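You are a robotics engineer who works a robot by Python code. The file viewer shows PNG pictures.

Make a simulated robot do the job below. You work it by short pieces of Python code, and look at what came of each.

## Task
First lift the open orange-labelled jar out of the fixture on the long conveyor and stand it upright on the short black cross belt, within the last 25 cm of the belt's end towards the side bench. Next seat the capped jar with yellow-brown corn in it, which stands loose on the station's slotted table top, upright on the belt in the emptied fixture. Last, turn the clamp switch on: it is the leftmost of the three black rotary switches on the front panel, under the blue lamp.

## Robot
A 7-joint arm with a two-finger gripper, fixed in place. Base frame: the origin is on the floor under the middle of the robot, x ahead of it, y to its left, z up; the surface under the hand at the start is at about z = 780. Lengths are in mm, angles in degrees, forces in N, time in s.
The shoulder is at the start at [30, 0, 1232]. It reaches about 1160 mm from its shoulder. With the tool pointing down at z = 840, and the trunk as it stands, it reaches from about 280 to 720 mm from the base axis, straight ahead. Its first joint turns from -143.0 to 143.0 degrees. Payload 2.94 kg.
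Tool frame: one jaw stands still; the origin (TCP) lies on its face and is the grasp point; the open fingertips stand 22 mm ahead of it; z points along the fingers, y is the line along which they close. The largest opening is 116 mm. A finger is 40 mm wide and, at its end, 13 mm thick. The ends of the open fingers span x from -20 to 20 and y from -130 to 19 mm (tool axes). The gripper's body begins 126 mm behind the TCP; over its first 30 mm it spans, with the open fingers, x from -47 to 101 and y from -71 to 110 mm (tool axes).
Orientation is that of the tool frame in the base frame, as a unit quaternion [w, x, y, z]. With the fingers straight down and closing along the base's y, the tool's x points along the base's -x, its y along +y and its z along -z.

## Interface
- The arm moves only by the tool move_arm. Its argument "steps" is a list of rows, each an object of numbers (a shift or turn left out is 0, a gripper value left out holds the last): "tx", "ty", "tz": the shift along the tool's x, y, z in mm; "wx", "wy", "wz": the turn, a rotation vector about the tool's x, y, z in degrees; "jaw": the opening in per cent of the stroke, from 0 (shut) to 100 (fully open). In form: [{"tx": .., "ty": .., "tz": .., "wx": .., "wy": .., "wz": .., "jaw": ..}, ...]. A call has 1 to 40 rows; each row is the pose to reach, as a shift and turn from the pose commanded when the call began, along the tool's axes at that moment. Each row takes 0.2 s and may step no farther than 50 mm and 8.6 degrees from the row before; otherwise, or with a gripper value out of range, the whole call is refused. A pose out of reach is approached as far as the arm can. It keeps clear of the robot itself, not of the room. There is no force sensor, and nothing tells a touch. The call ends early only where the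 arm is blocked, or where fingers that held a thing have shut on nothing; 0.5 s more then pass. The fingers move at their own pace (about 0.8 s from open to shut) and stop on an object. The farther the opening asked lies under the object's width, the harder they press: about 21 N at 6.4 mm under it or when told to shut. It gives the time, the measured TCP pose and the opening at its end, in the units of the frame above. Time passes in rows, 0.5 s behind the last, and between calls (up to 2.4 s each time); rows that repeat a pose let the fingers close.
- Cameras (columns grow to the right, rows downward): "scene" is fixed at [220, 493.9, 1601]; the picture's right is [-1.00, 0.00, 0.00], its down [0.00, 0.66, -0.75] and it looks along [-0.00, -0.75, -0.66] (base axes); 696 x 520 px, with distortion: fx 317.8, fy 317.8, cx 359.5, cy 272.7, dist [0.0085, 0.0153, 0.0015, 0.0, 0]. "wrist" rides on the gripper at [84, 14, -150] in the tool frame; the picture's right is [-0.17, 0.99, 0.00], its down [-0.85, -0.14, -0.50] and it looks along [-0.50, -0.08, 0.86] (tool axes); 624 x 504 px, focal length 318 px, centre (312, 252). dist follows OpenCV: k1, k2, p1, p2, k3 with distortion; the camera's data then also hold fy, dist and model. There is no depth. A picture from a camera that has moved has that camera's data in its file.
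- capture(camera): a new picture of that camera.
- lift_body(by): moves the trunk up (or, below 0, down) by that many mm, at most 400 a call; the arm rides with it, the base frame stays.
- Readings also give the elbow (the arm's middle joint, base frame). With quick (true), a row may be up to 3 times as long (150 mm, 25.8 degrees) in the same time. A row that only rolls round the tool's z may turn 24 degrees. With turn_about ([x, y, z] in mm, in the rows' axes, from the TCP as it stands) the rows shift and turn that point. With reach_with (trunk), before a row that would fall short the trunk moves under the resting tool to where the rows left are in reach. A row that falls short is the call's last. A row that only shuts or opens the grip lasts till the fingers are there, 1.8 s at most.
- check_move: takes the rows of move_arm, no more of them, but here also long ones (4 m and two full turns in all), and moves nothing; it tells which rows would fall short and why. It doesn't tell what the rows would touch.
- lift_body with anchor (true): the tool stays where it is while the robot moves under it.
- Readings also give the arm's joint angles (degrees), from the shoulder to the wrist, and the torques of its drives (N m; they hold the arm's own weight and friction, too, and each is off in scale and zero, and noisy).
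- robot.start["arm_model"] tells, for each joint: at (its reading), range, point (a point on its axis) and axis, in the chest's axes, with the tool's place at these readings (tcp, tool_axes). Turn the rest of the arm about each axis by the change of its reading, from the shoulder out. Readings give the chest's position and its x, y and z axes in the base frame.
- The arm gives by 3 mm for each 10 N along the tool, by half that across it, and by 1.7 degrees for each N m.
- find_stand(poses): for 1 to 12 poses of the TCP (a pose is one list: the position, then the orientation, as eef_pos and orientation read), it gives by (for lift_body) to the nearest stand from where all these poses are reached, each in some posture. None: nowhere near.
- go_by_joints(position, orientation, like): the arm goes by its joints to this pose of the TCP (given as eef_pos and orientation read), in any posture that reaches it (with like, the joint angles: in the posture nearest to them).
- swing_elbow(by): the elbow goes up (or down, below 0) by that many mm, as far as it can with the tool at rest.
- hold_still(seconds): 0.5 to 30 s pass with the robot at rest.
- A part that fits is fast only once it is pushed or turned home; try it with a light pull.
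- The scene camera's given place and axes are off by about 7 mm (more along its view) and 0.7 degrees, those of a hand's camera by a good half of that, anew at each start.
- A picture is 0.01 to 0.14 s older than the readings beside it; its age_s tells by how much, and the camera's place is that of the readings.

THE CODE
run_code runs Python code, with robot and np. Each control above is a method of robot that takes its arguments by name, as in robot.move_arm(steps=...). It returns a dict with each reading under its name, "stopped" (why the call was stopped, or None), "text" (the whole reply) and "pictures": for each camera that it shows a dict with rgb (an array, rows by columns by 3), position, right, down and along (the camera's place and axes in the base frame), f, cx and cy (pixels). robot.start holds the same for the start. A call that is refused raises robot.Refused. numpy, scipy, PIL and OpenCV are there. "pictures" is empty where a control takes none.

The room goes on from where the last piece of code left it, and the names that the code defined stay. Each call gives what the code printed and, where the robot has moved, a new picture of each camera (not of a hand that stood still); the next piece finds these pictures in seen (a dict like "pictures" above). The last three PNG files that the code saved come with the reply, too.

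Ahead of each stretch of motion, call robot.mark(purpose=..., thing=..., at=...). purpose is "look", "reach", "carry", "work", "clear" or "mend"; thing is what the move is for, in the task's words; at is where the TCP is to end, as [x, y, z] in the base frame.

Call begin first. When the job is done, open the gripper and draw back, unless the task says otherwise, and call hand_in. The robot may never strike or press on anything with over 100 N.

Request:
begin()

```text
The code runs in /workdir/runs/start0.
clock: 0.0
eef_pos: [423.6, -439.5, 1166.3]
orientation: [-0.001, 0.0, 1.0, 0.001]
width: 115.8
joint angles: [39.3, 15.8, 7.6, 17.0, -11.4, 21.3, -45.6]
joint torques: [-0.9, -25.47, -2.54, -4.7, 0.05, 0.07, 0.35]
elbow: [290.2, -307.0, 1602.1]
trunk travel left (down, up): [-410.0, 80.0]
chest position: [1.8, -0.9, 1316.4]
chest axes: [[1.0, 0.0002, -0.0015], [-0.0002, 1.0, 0.0018], [0.0015, -0.0018, 1.0]]
at 0 s; pictures: scene, wrist
```

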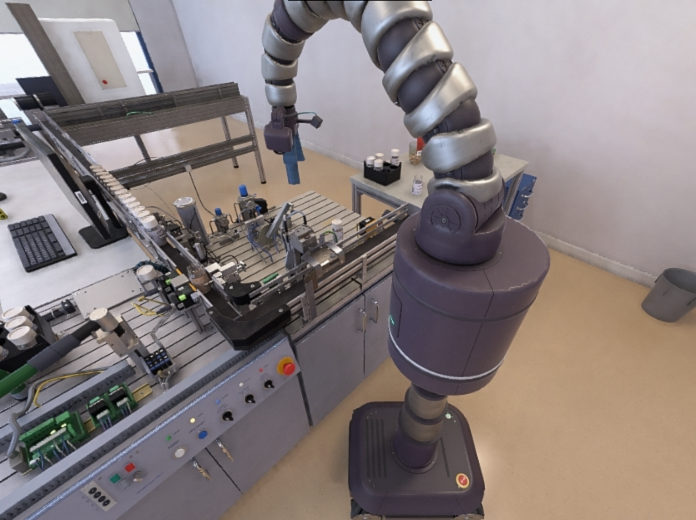

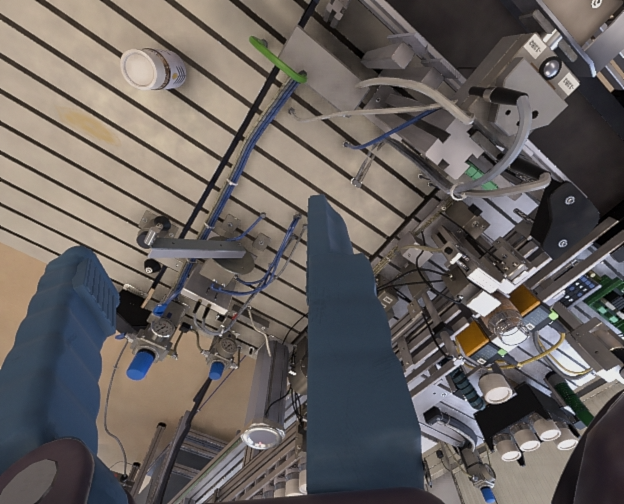

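```python
from PIL import Image
import cv2, json
s=robot.start
print({k:v for k,v in s.items() if k not in('pictures','text')})
for k,p in s['pictures'].items():
    print(k,{a:b for a,b in p.items() if a!='rgb'},p['rgb'].shape)
def crop(p,box,sc,name):
    im=Image.fromarray(p['rgb']).crop(box)
    im=im.resize((int(im.width*sc),int(im.height*sc)),Image.LANCZOS); im.save(name)
P0=s['pictures']
crop(P0['scene'],(120,150,440,400),4,'a.png')
crop(P0['wrist'],(0,0,624,504),2.2,'b.png')
crop(P0['scene'],(60,330,320,520),5,'c.png')
```

```text
{'stopped': None, 'clock': 0.0, 'eef_pos': [423.6, -439.5, 1166.3], 'orientation': [-0.001, 0.0, 1.0, 0.001], 'width': 115.8, 'joint angles': [39.3, 15.8, 7.6, 17.0, -11.4, 21.3, -45.6], 'joint torques': [-0.9, -25.47, -2.54, -4.7, 0.05, 0.07, 0.35], 'elbow': [290.2, -307.0, 1602.1], 'trunk travel left (down, up)': [-410.0, 80.0], 'chest position': [1.8, -0.9, 1316.4], 'chest axes': [[1.0, 0.0002, -0.0015], [-0.0002, 1.0, 0.0018], [0.0015, -0.0018, 1.0]], 'arm_model': {'at': [39.34, 15.78, 7.6, 17.04, -11.42, 21.29, -45.57], 'range': [[-141.0, 141.0], [-24.0, 37.0], [-36.0, 36.0], [-17.0, 37.0], [-164.0, 164.0], [-39.0, 39.0], [-172.0, 172.0]], 'point': [[28.2, 2.2, -84.0], [69.8, -31.8, 124.9], [141.2, -101.9, 217.1], [288.4, -301.4, 288.0], [331.3, -345.2, 258.2], [419.5, -435.2, 118.1], [419.6, -435.4, 58.1]], 'axis': [[0.0015, -0.0018, -1.0], [1.9018, 2.3202, -0.0013], [1.0504, -0.8618, -1.4676], [3.0424, 2.4977, 0.7108], [0.6295, -0.6423, -0.4372], [2.1422, 2.1002, -0.0013], [0.0021, -0.0027, -1.0]], 'slides': [False, False, False, False, False, False, False], 'tcp': [420.0, -435.9, -144.9], 'tool_axes': [[-1.0, -0.0001, -0.0021], [-0.0001, 1.0, -0.0027], [0.0021, -0.0027, -1.0]]}}
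scene {'position': array([ 220. ,  493.9, 1601. ]), 'right': array([-1.    ,  0.0045,  0.    ]), 'down': array([ 0.003 ,  0.6618, -0.7497]), 'along': array([-0.0034, -0.7497, -0.6618]), 'f': 317.8, 'cx': 359.5, 'cy': 272.7, 'fy': 317.8, 'dist': array([0.0085, 0.0153, 0.0015, 0.    , 0.    ]), 'model': 'radial', 'age_s': 0.125} (520, 696, 3)
wrist {'position': array([ 340.7, -426.3, 1317.9]), 'right': array([1.660e-01, 9.861e-01, 5.000e-04]), 'down': array([ 0.8527, -0.1439,  0.5021]), 'along': array([ 0.4953, -0.0829, -0.8648]), 'f': 318.4, 'cx': 312.0, 'cy': 252.0, 'age_s': 0.037} (504, 624, 3)
at 0 s; pictures: a.png, b.png, c.png
```

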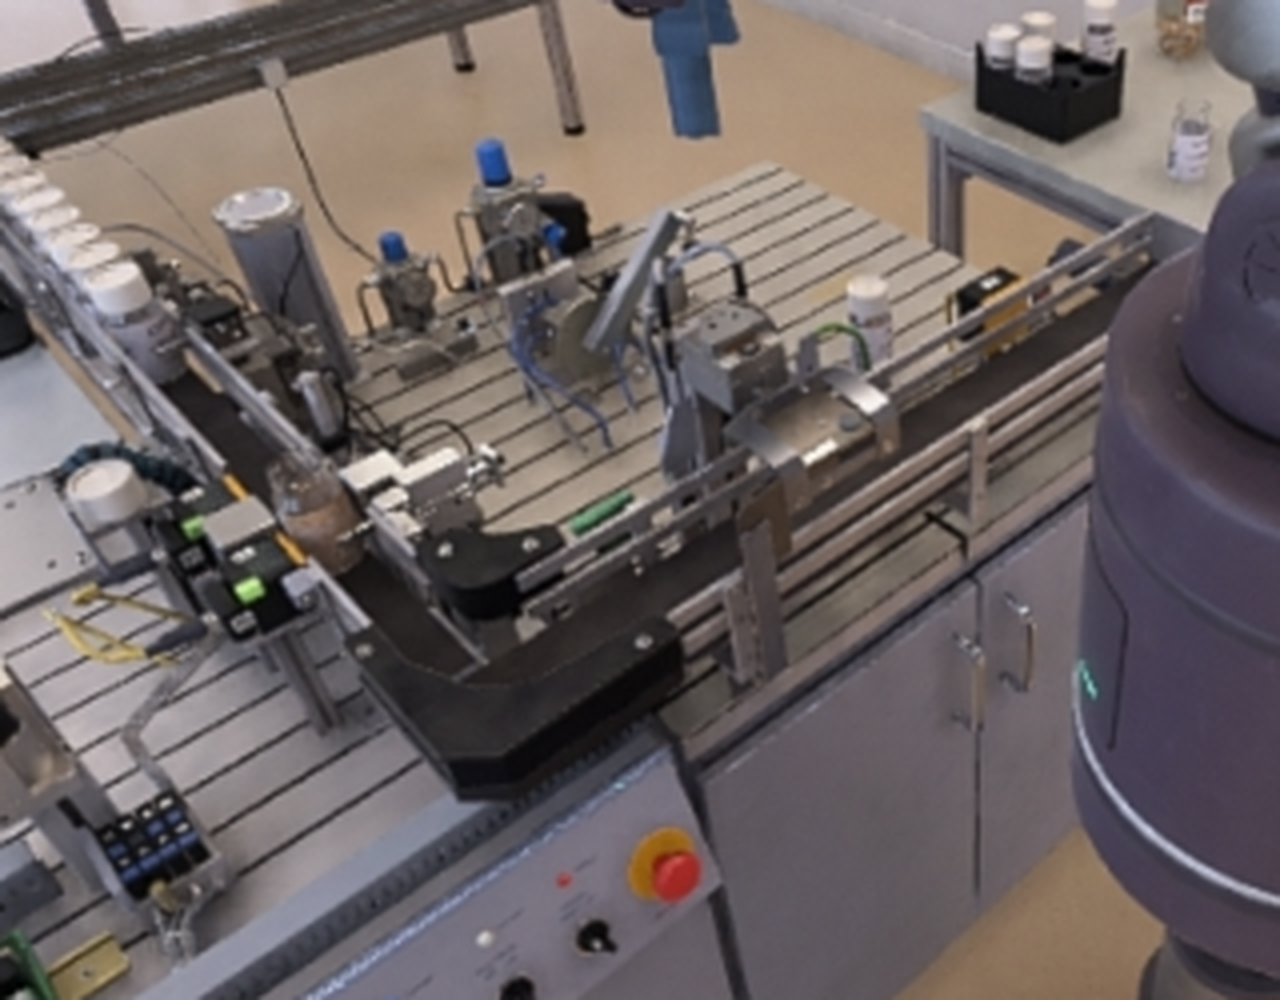

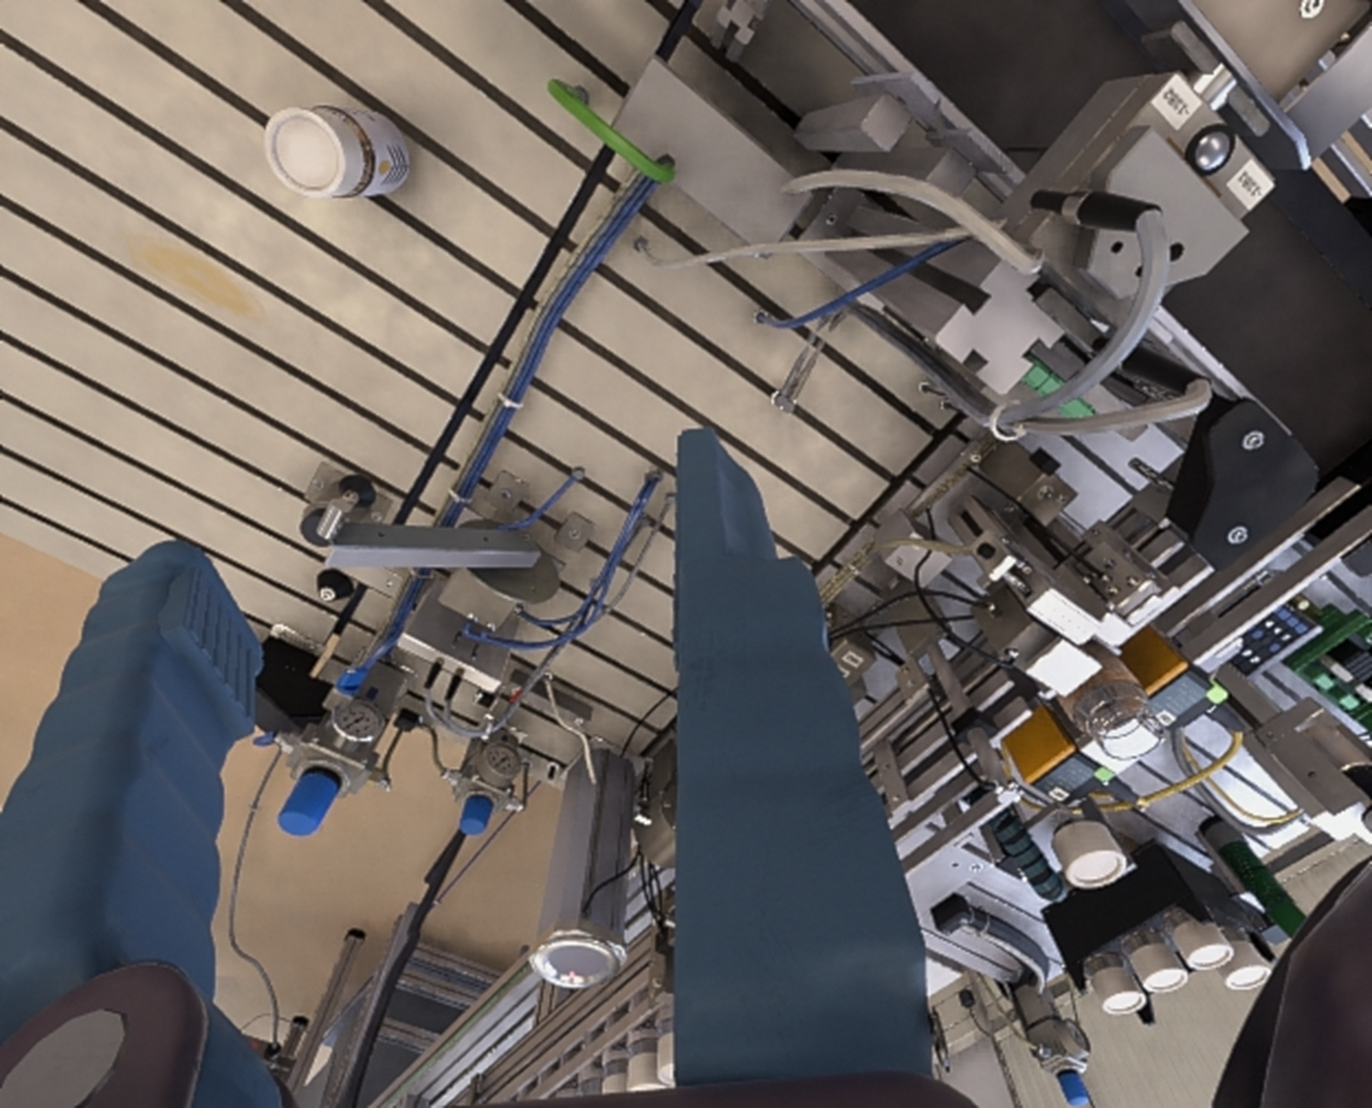

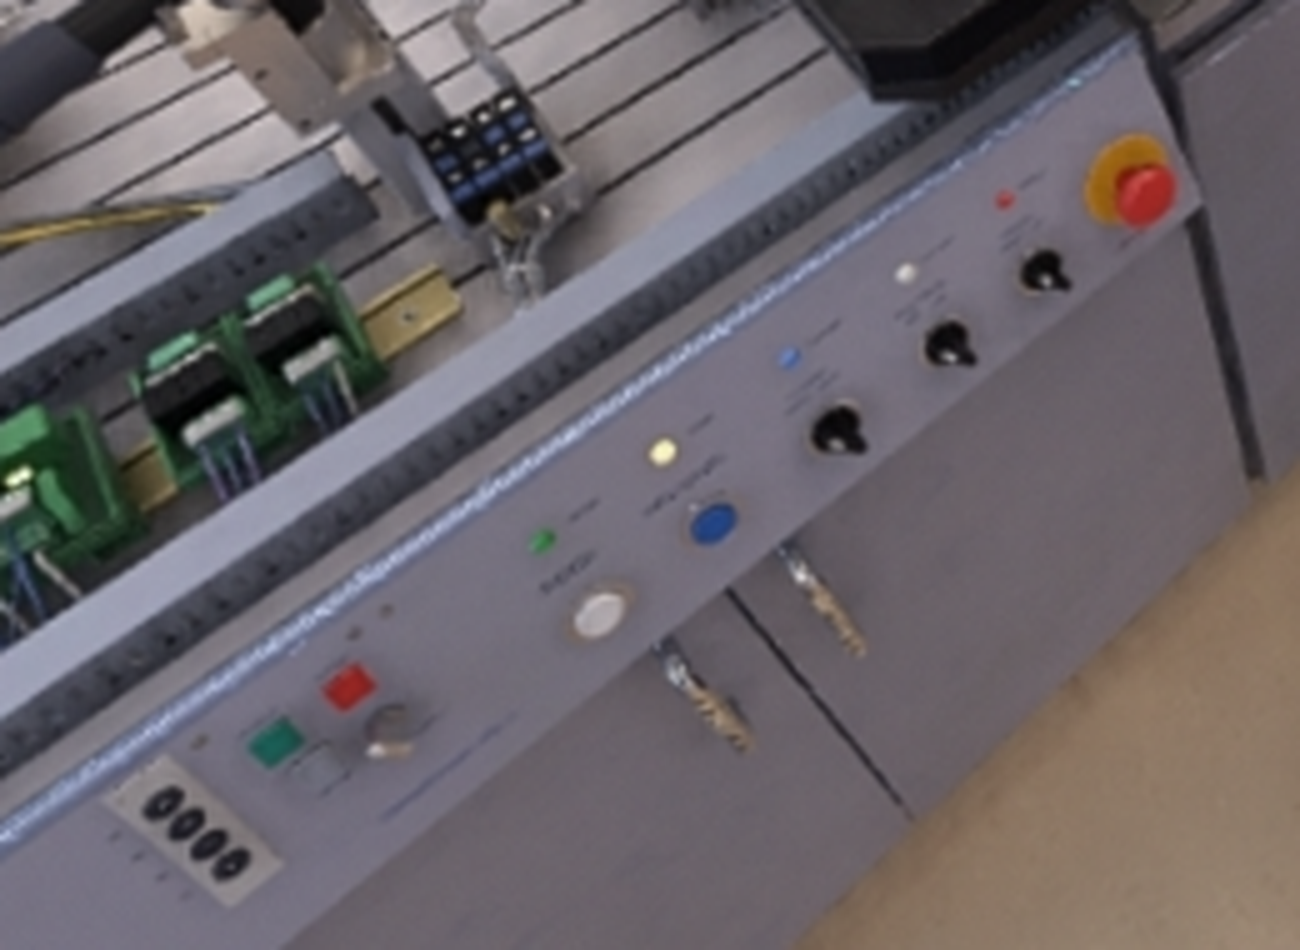

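```python
from scipy.spatial.transform import Rotation as Rot
np.set_printoptions(precision=1,suppress=True)
def ray(p,u,v):
    if 'dist' in p:
        K=np.array([[p['f'],0,p['cx']],[0,p.get('fy',p['f']),p['cy']],[0,0,1]])
        x,y=cv2.undistortPoints(np.array([[[u,v]]],float),K,np.array(p['dist'],float))[0,0]
    else:
        x,y=(u-p['cx'])/p['f'],(v-p['cy'])/p['f']
    d=np.array(p['along'])+x*np.array(p['right'])+y*np.array(p['down'])
    return np.array(p['position'],float),d/np.linalg.norm(d)
def atz(p,u,v,z):
    o,d=ray(p,u,v); return o+d*(z-o[2])/d[2]
def proj(p,X):
    X=np.atleast_2d(np.array(X,float))-p['position']
    c=np.stack([X@p['right'],X@p['down'],X@p['along']],1)
    K=np.array([[p['f'],0,p['cx']],[0,p.get('fy',p['f']),p['cy']],[0,0,1]])
    r=cv2.projectPoints(c,np.zeros(3),np.zeros(3),K,np.array(p.get('dist',np.zeros(5)),float))[0][:,0]
    return r if len(r)>1 else r[0]
def tri(*obs):
    A=np.zeros((3,3));b=np.zeros(3);rs=[]
    for p,u,v in obs:
        o,d=ray(p,u,v);M=np.eye(3)-np.outer(d,d);A+=M;b+=M@o;rs.append((o,M))
    X=np.linalg.solve(A,b)
    return X,np.array([np.linalg.norm(M@(X-o)) for o,M in rs])
from PIL import ImageDraw
def gcrop(p,box,sc,name,step=10,marks=None,gamma=1.0):
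    a=p['rgb']
    if gamma!=1: a=(255*(a/255.)**gamma).astype(np.uint8)
    im=Image.fromarray(a).crop(box)
    im=im.resize((int(im.width*sc),int(im.height*sc)),Image.BICUBIC)
    d=ImageDraw.Draw(im)
    for u in range(-(-box[0]//step)*step,box[2],step):
        x=(u-box[0]+.5)*sc; d.line([x,0,x,8],fill='yellow'); d.text((x+2,8),str(u),fill='yellow')
        for v in range(-(-box[1]//step)*step,box[3],step):
            y=(v-box[1]+.5)*sc; d.ellipse([x-1,y-1,x+1,y+1],fill='cyan')
    for v in range(-(-box[1]//step)*step,box[3],step):
        y=(v-box[1]+.5)*sc; d.line([0,y,8,y],fill='yellow'); d.text((10,y-5),str(v),fill='yellow')
    if marks is not None:
        for u,v in np.atleast_2d(marks):
            x=(u-box[0]+.5)*sc;y=(v-box[1]+.5)*sc; d.ellipse([x-2,y-2,x+2,y+2],fill='red')
    im.save(name)
S0,W0=P0['scene'],P0['wrist']
gcrop(S0,(160,240,260,330),11,'a.png')
gcrop(W0,(440,250,580,380),8,'b.png')
gcrop(S0,(310,185,430,285),10,'c.png')
```

```text
at 0 s; pictures: a.png, b.png, c.png
```

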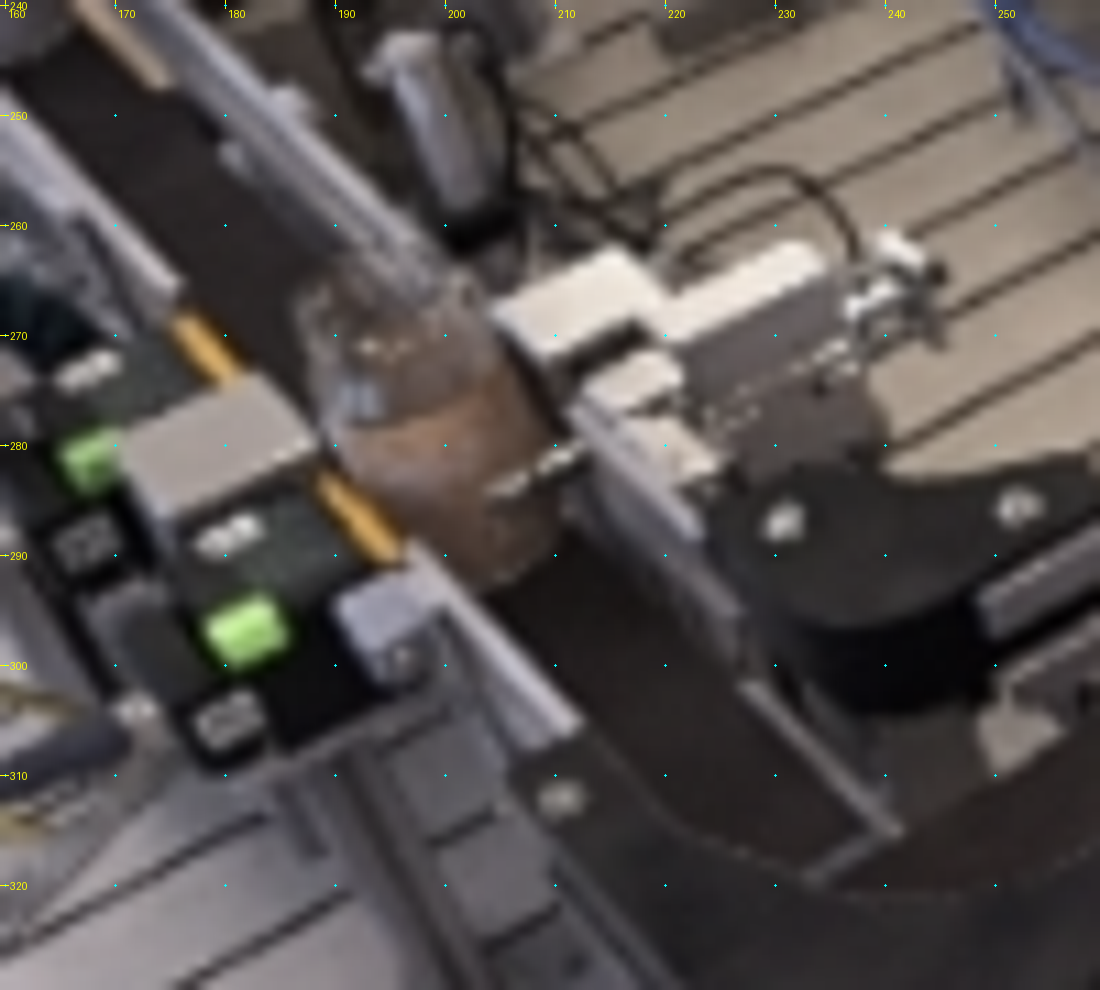

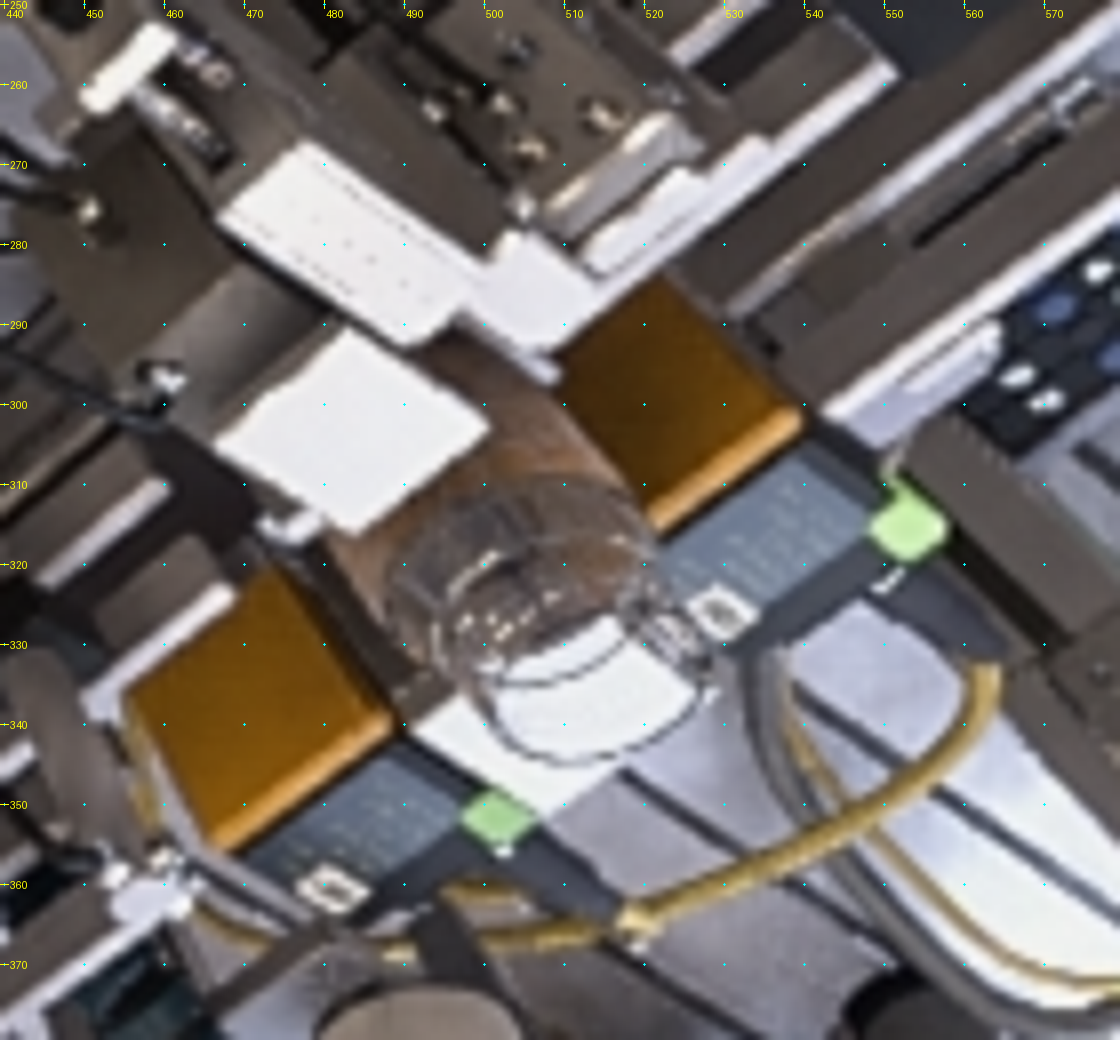

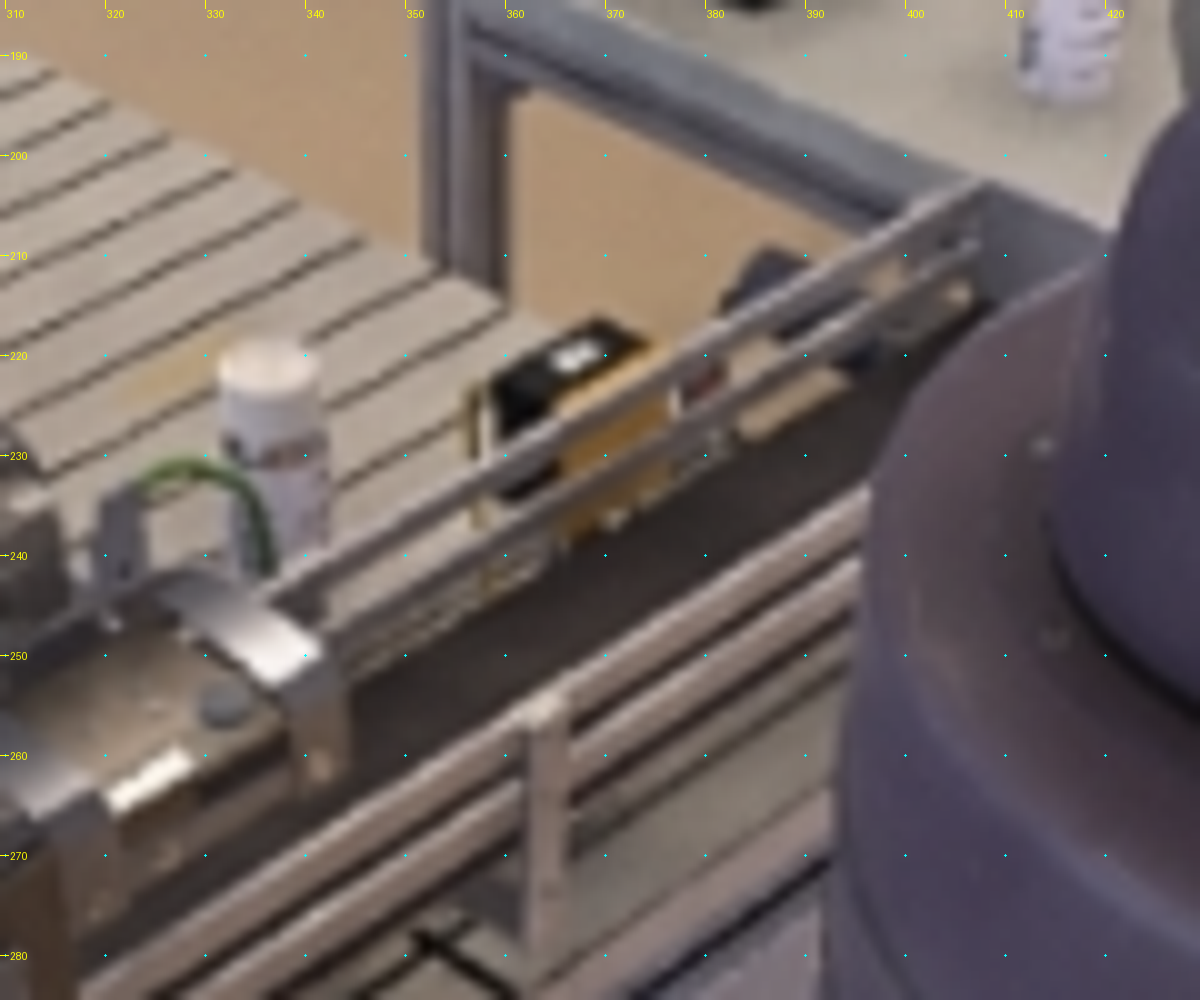

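```python
pairs={
'green near':((182,297),(553,315)),
'green far':((168,281),(501.5,351.5)),
'jar mouth':((194,268),(513,333)),
'white block':((212.5,267.3),(483.5,303.5)),
'screw1':((230.7,287),(1238/2.2,535/2.2)),
'screw2':((252,285.7),(1253/2.2,440/2.2)),
'cap top':((336.3,221),(305/2.2,152/2.2)),
'blue1':((120+491/4,150+148/4),(298/2.2,820/2.2)),
'blue2':((120+390/4,150+238/4),(474/2.2,826/2.2)),
'tube':((120+256/4,150+207/4),(578/2.2,960/2.2)),
'lid':((120+102/4,150+482/4),(1097/2.2,866/2.2)),
'label near':((180.3,288),(529.3,326)),
'label far':((167.5,273),(481,360.7)),
'or corner':((195.5,290),(539,301.5)),
'or corner2':((176,268.5),(467,355)),
}
for k,(a,b) in pairs.items(): print(k,*tri((S0,*a),(W0,*b)))
# slots dir
for a,b in [((0,0),(0,0))]:pass
gcrop(W0,(100,25,220,115),9,'a.png')
gcrop(W0,(380,0,624,270),4.5,'b.png',20)
gcrop(S0,(205,355,305,435),11,'c.png')
```

```text
green near [ 710.4 -129.9  961.6] [1.3 1.3]
green far [ 776.9 -194.6  961.9] [2.1 2.1]
jar mouth [ 694.8 -208.9 1000.2] [1.2 1.2]
white block [ 659.1 -240.1  975.6] [1.9 1.9]
screw1 [ 578.1 -153.8  975.9] [2.3 2.3]
screw2 [ 519.9 -159.   976.1] [1.9 1.9]
cap top [ 309.9 -621.3  899.2] [0. 0.]
blue1 [ 716.1 -779.5  970.5] [0.9 0.9]
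blue2 [ 812.9 -692.6  911.2] [1.1 1.1]
tube [ 887.7 -607.4  993.8] [1.6 1.6]
lid [ 835.3 -207.3  992.8] [1. 1.]
label near [ 726.2 -162.   964.3] [2.7 2.7]
label far [ 790.7 -226.1  964.8] [2.8 2.8]
or corner [ 681.3 -155.3  962.8] [2.6 2.6]
or corner2 [ 775.6 -248.5  963.2] [2.9 2.9]
at 0 s; pictures: a.png, b.png, c.png
```

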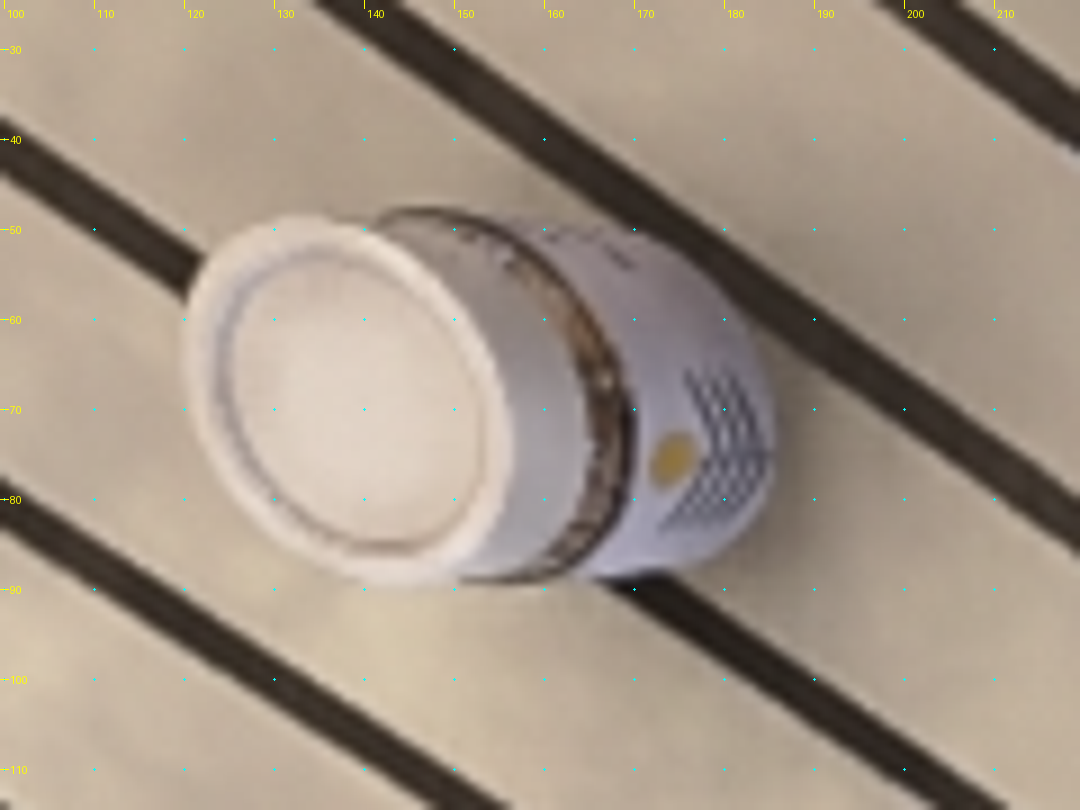

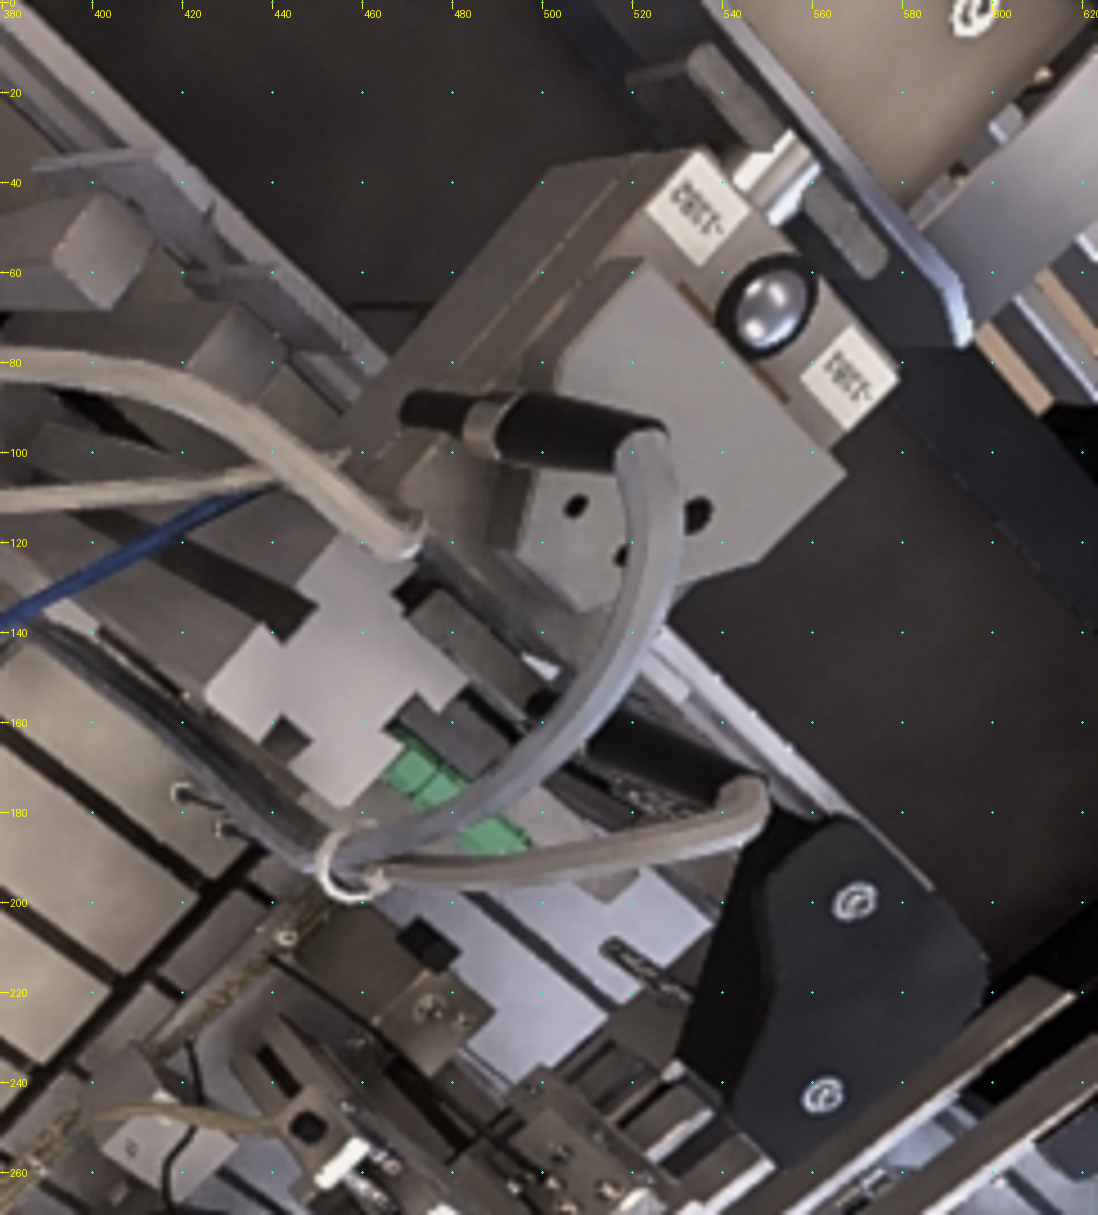

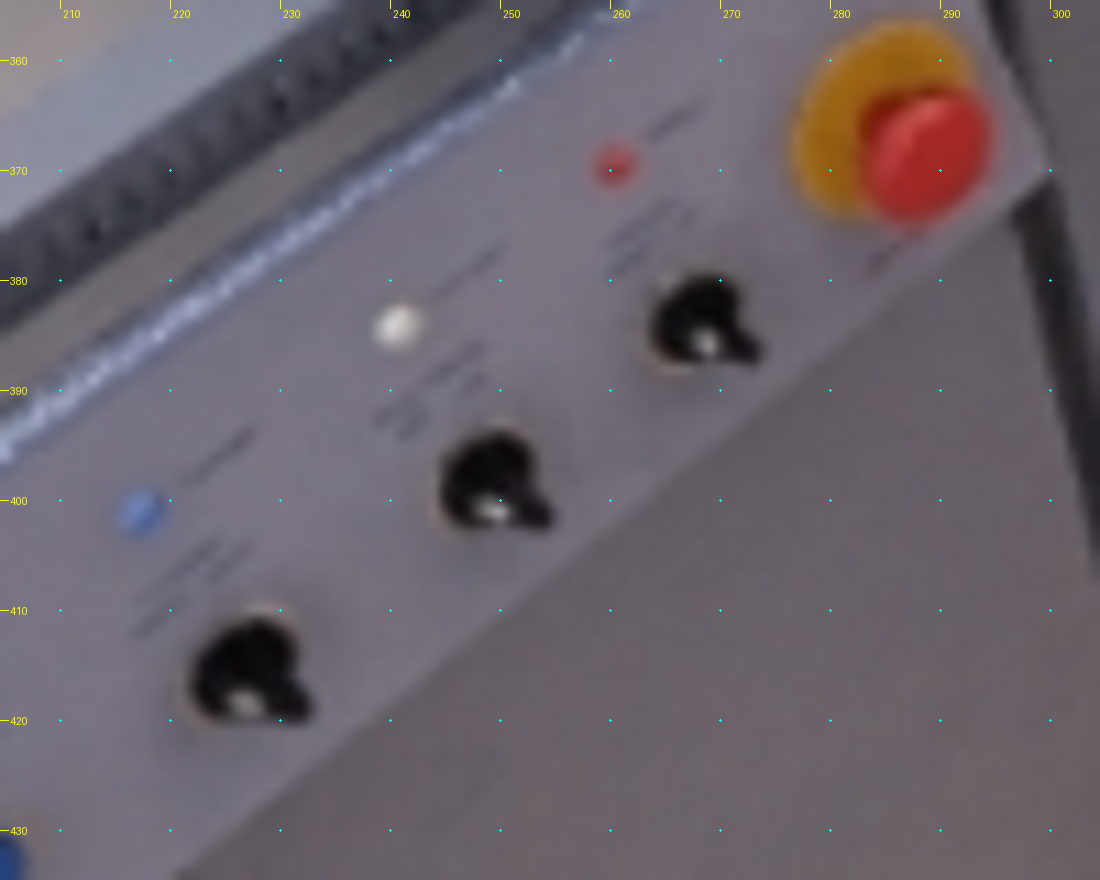

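```python
# slot direction from wrist
for a,b in [((100,40),(168,89)),((138,25),(220,84)),((100,81),(152,114))]:
    A=atz(W0,*a,780);B=atz(W0,*b,780);print(A,B,np.degrees(np.arctan2(*(B-A)[[1,0]])))
def setframe(deg):
    global EA,EB,TH
    TH=deg;t=np.radians(deg);EA=np.array([np.cos(t),np.sin(t),0]);EB=np.array([-np.sin(t),np.cos(t),0])
setframe(-45)
EZ=np.array([0,0,1.])
def st(X): X=np.array(X,float);return np.array([X@EA,X@EB,X@EZ]).T
def ba(a,b,z): return a*EA+b*EB+z*EZ
def ortho(p,ar,br,z,sc,name,step=50,gamma=1):
    # up = +a, left = +b
    aa=np.arange(ar[1],ar[0],-1/sc);bb=np.arange(br[1],br[0],-1/sc)
    B,A=np.meshgrid(bb,aa)
    X=A[...,None]*EA+B[...,None]*EB+z*EZ
    Y=X-p['position'];c=np.stack([Y@p['right'],Y@p['down'],Y@p['along']],-1)
    x=c[...,0]/c[...,2];y=c[...,1]/c[...,2]
    if 'dist' in p:
        k1,k2,p1,p2,k3=p['dist'];r2=x*x+y*y;g=1+k1*r2+k2*r2*r2
        x,y=x*g+2*p1*x*y+p2*(r2+2*x*x),y*g+p1*(r2+2*y*y)+2*p2*x*y
    u=(x*p['f']+p['cx']).astype('f4');v=(y*p['f']+p['cy']).astype('f4');u[c[...,2]<=0]=-1
    a=p['rgb']
    if gamma!=1: a=(255*(a/255.)**gamma).astype(np.uint8)
    im=Image.fromarray(cv2.remap(a,u,v,cv2.INTER_CUBIC));d=ImageDraw.Draw(im)
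    for a_ in range(-(-ar[0]//step)*step,ar[1],step):
        yy=(ar[1]-a_)*sc;d.text((2,yy-5),str(a_),fill='yellow')
        for b_ in range(-(-br[0]//step)*step,br[1],step):
            xx=(br[1]-b_)*sc;d.ellipse([xx-1.5,yy-1.5,xx+1.5,yy+1.5],fill='cyan')
    for b_ in range(-(-br[0]//step)*step,br[1],step): d.text(((br[1]-b_)*sc-8,2),str(b_),fill='yellow')
    im.save(name)
for k,(a,b) in pairs.items(): print(k,st(tri((S0,*a),(W0,*b))[0]))
ortho(S0,(150,900),(-800,600),890,1,'a.png')
ortho(W0,(150,1000),(-500,600),780,1.1,'b.png')
gcrop(S0,(250,90,340,200),9,'c.png')
```

```text
[ 258.6 -715.   780. ] [ 332.9 -644.5  780. ] 43.492388264809385
[ 251.3 -654.6  780. ] [ 339.5 -565.3  780. ] 45.3800163905199
[ 306.  -740.2  780. ] [ 361.7 -682.7  780. ] 45.90314986933926
green near [594.2 410.4 961.6]
green far [687.  411.7 961.9]
jar mouth [ 639.   343.5 1000.2]
white block [635.8 296.3 975.6]
screw1 [517.5 300.  975.9]
screw2 [480.1 255.2 976.1]
cap top [ 658.4 -220.2  899.2]
blue1 [1057.5  -44.8  970.5]
blue2 [1064.6   85.1  911.2]
tube [1057.2  198.2  993.8]
lid [737.3 444.1 992.8]
label near [628.  398.9 964.3]
label far [719.  399.2 964.8]
or corner [591.6 371.9 962.8]
or corner2 [724.1 372.7 963.2]
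at 0 s; pictures: a.png, b.png, c.png
```

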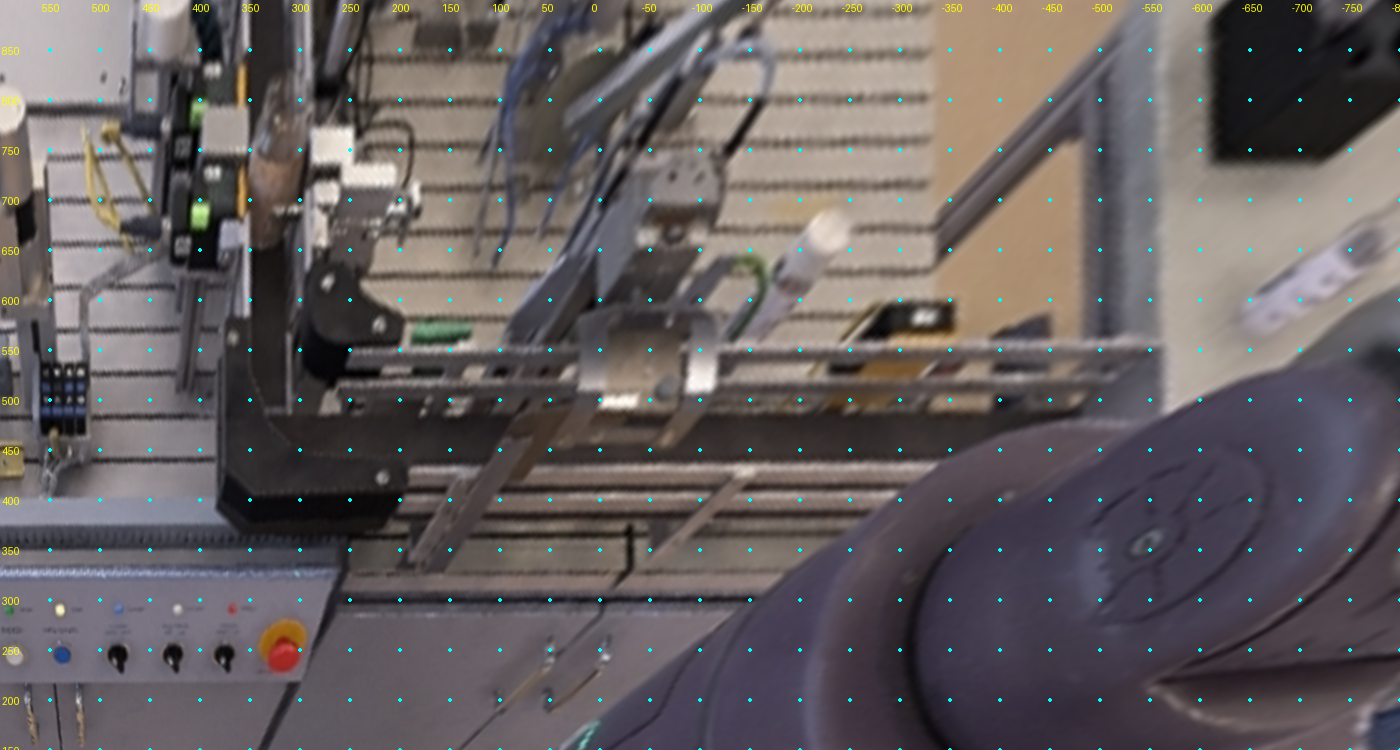

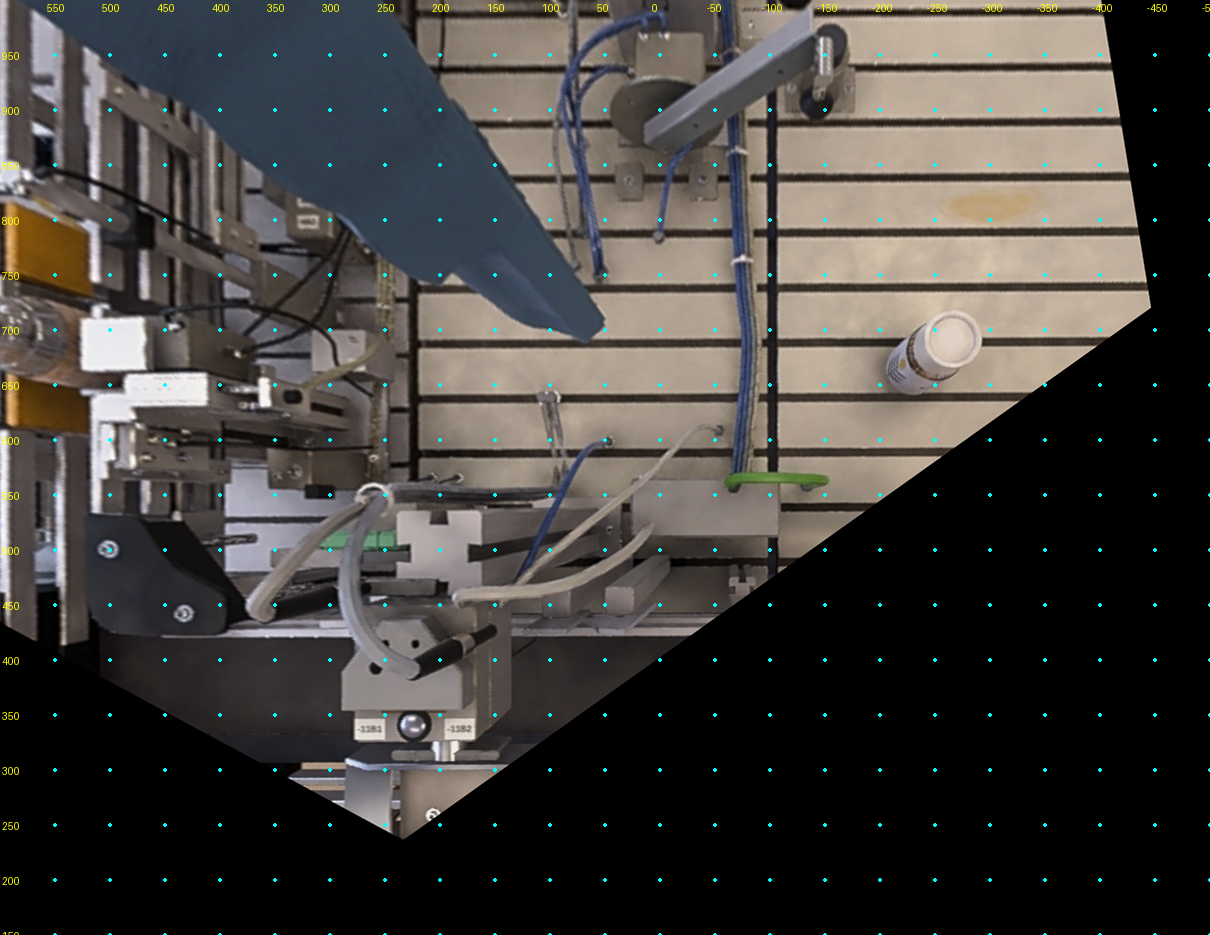

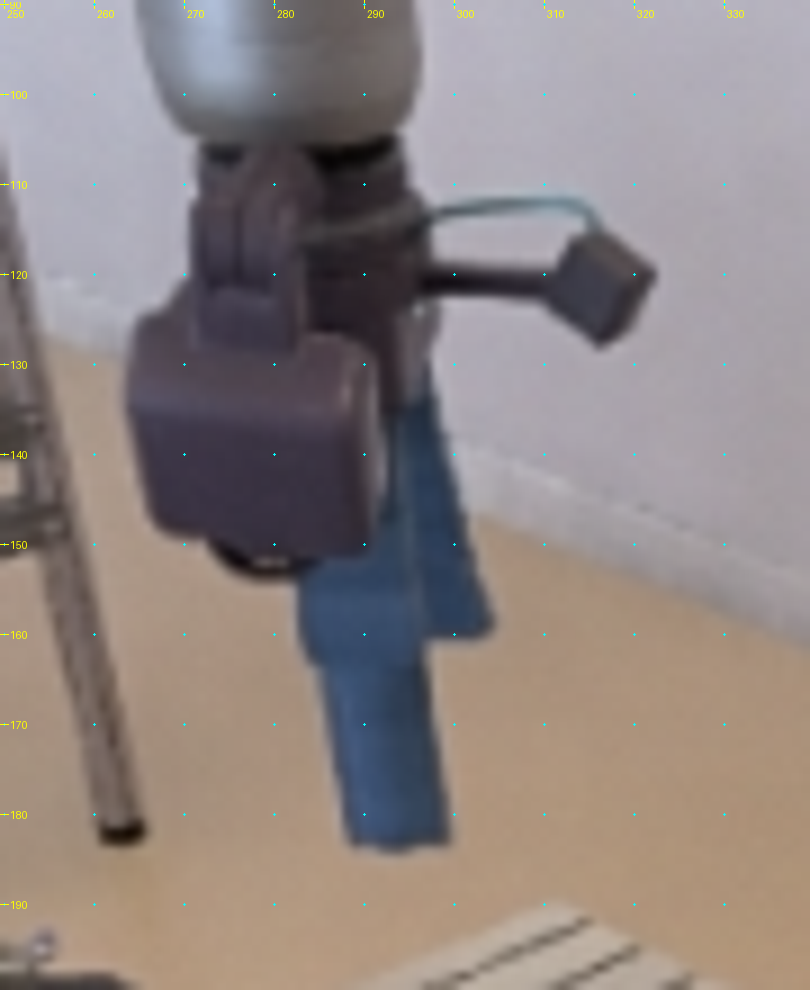

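```python
def Rq(q): return Rot.from_quat([q[1],q[2],q[3],q[0]])
def qR(R): x,y,z,w=R.as_quat(); return [float(w),float(x),float(y),float(z)]
R0=Rq(s['orientation']);p0=np.array(s['eef_pos'])
for k,a,b in [('mtip',(299,160),(80,247)),('hinge',(296.5,126),(30,484)),('ftip',(299,183),(316,196))]:
    X,e=tri((S0,*a),(W0,*b));print(k,R0.inv().apply(X-p0),e)
gcrop(S0,(255,195,355,295),10,'a.png')
gcrop(W0,(0,230,200,504),4,'b.png',20)
for k,a,b in [('ball',(120+748/4,150+353/4),(550,67)),('cable top',(120+736/4,150+262/4),(523,98)),('ring',(120+660/4,150+280/4),(458,190))]:
    X,e=tri((S0,*a),(W0,*b));print(k,st(X),e)
```

```text
mtip [  13.4 -121.2   -7.9] [9.2 9.2]
hinge [  25.6  -49.5 -131.4] [8.9 8.9]
ftip [21.3  5.5 11.6] [2. 2.]
ball [ 447.8   73.2 1065.2] [0.6 0.6]
cable top [ 484.7   48.2 1114.7] [0.7 0.7]
ring [ 544.5   77.3 1085.8] [1.1 1.1]
at 0 s; pictures: a.png, b.png
```

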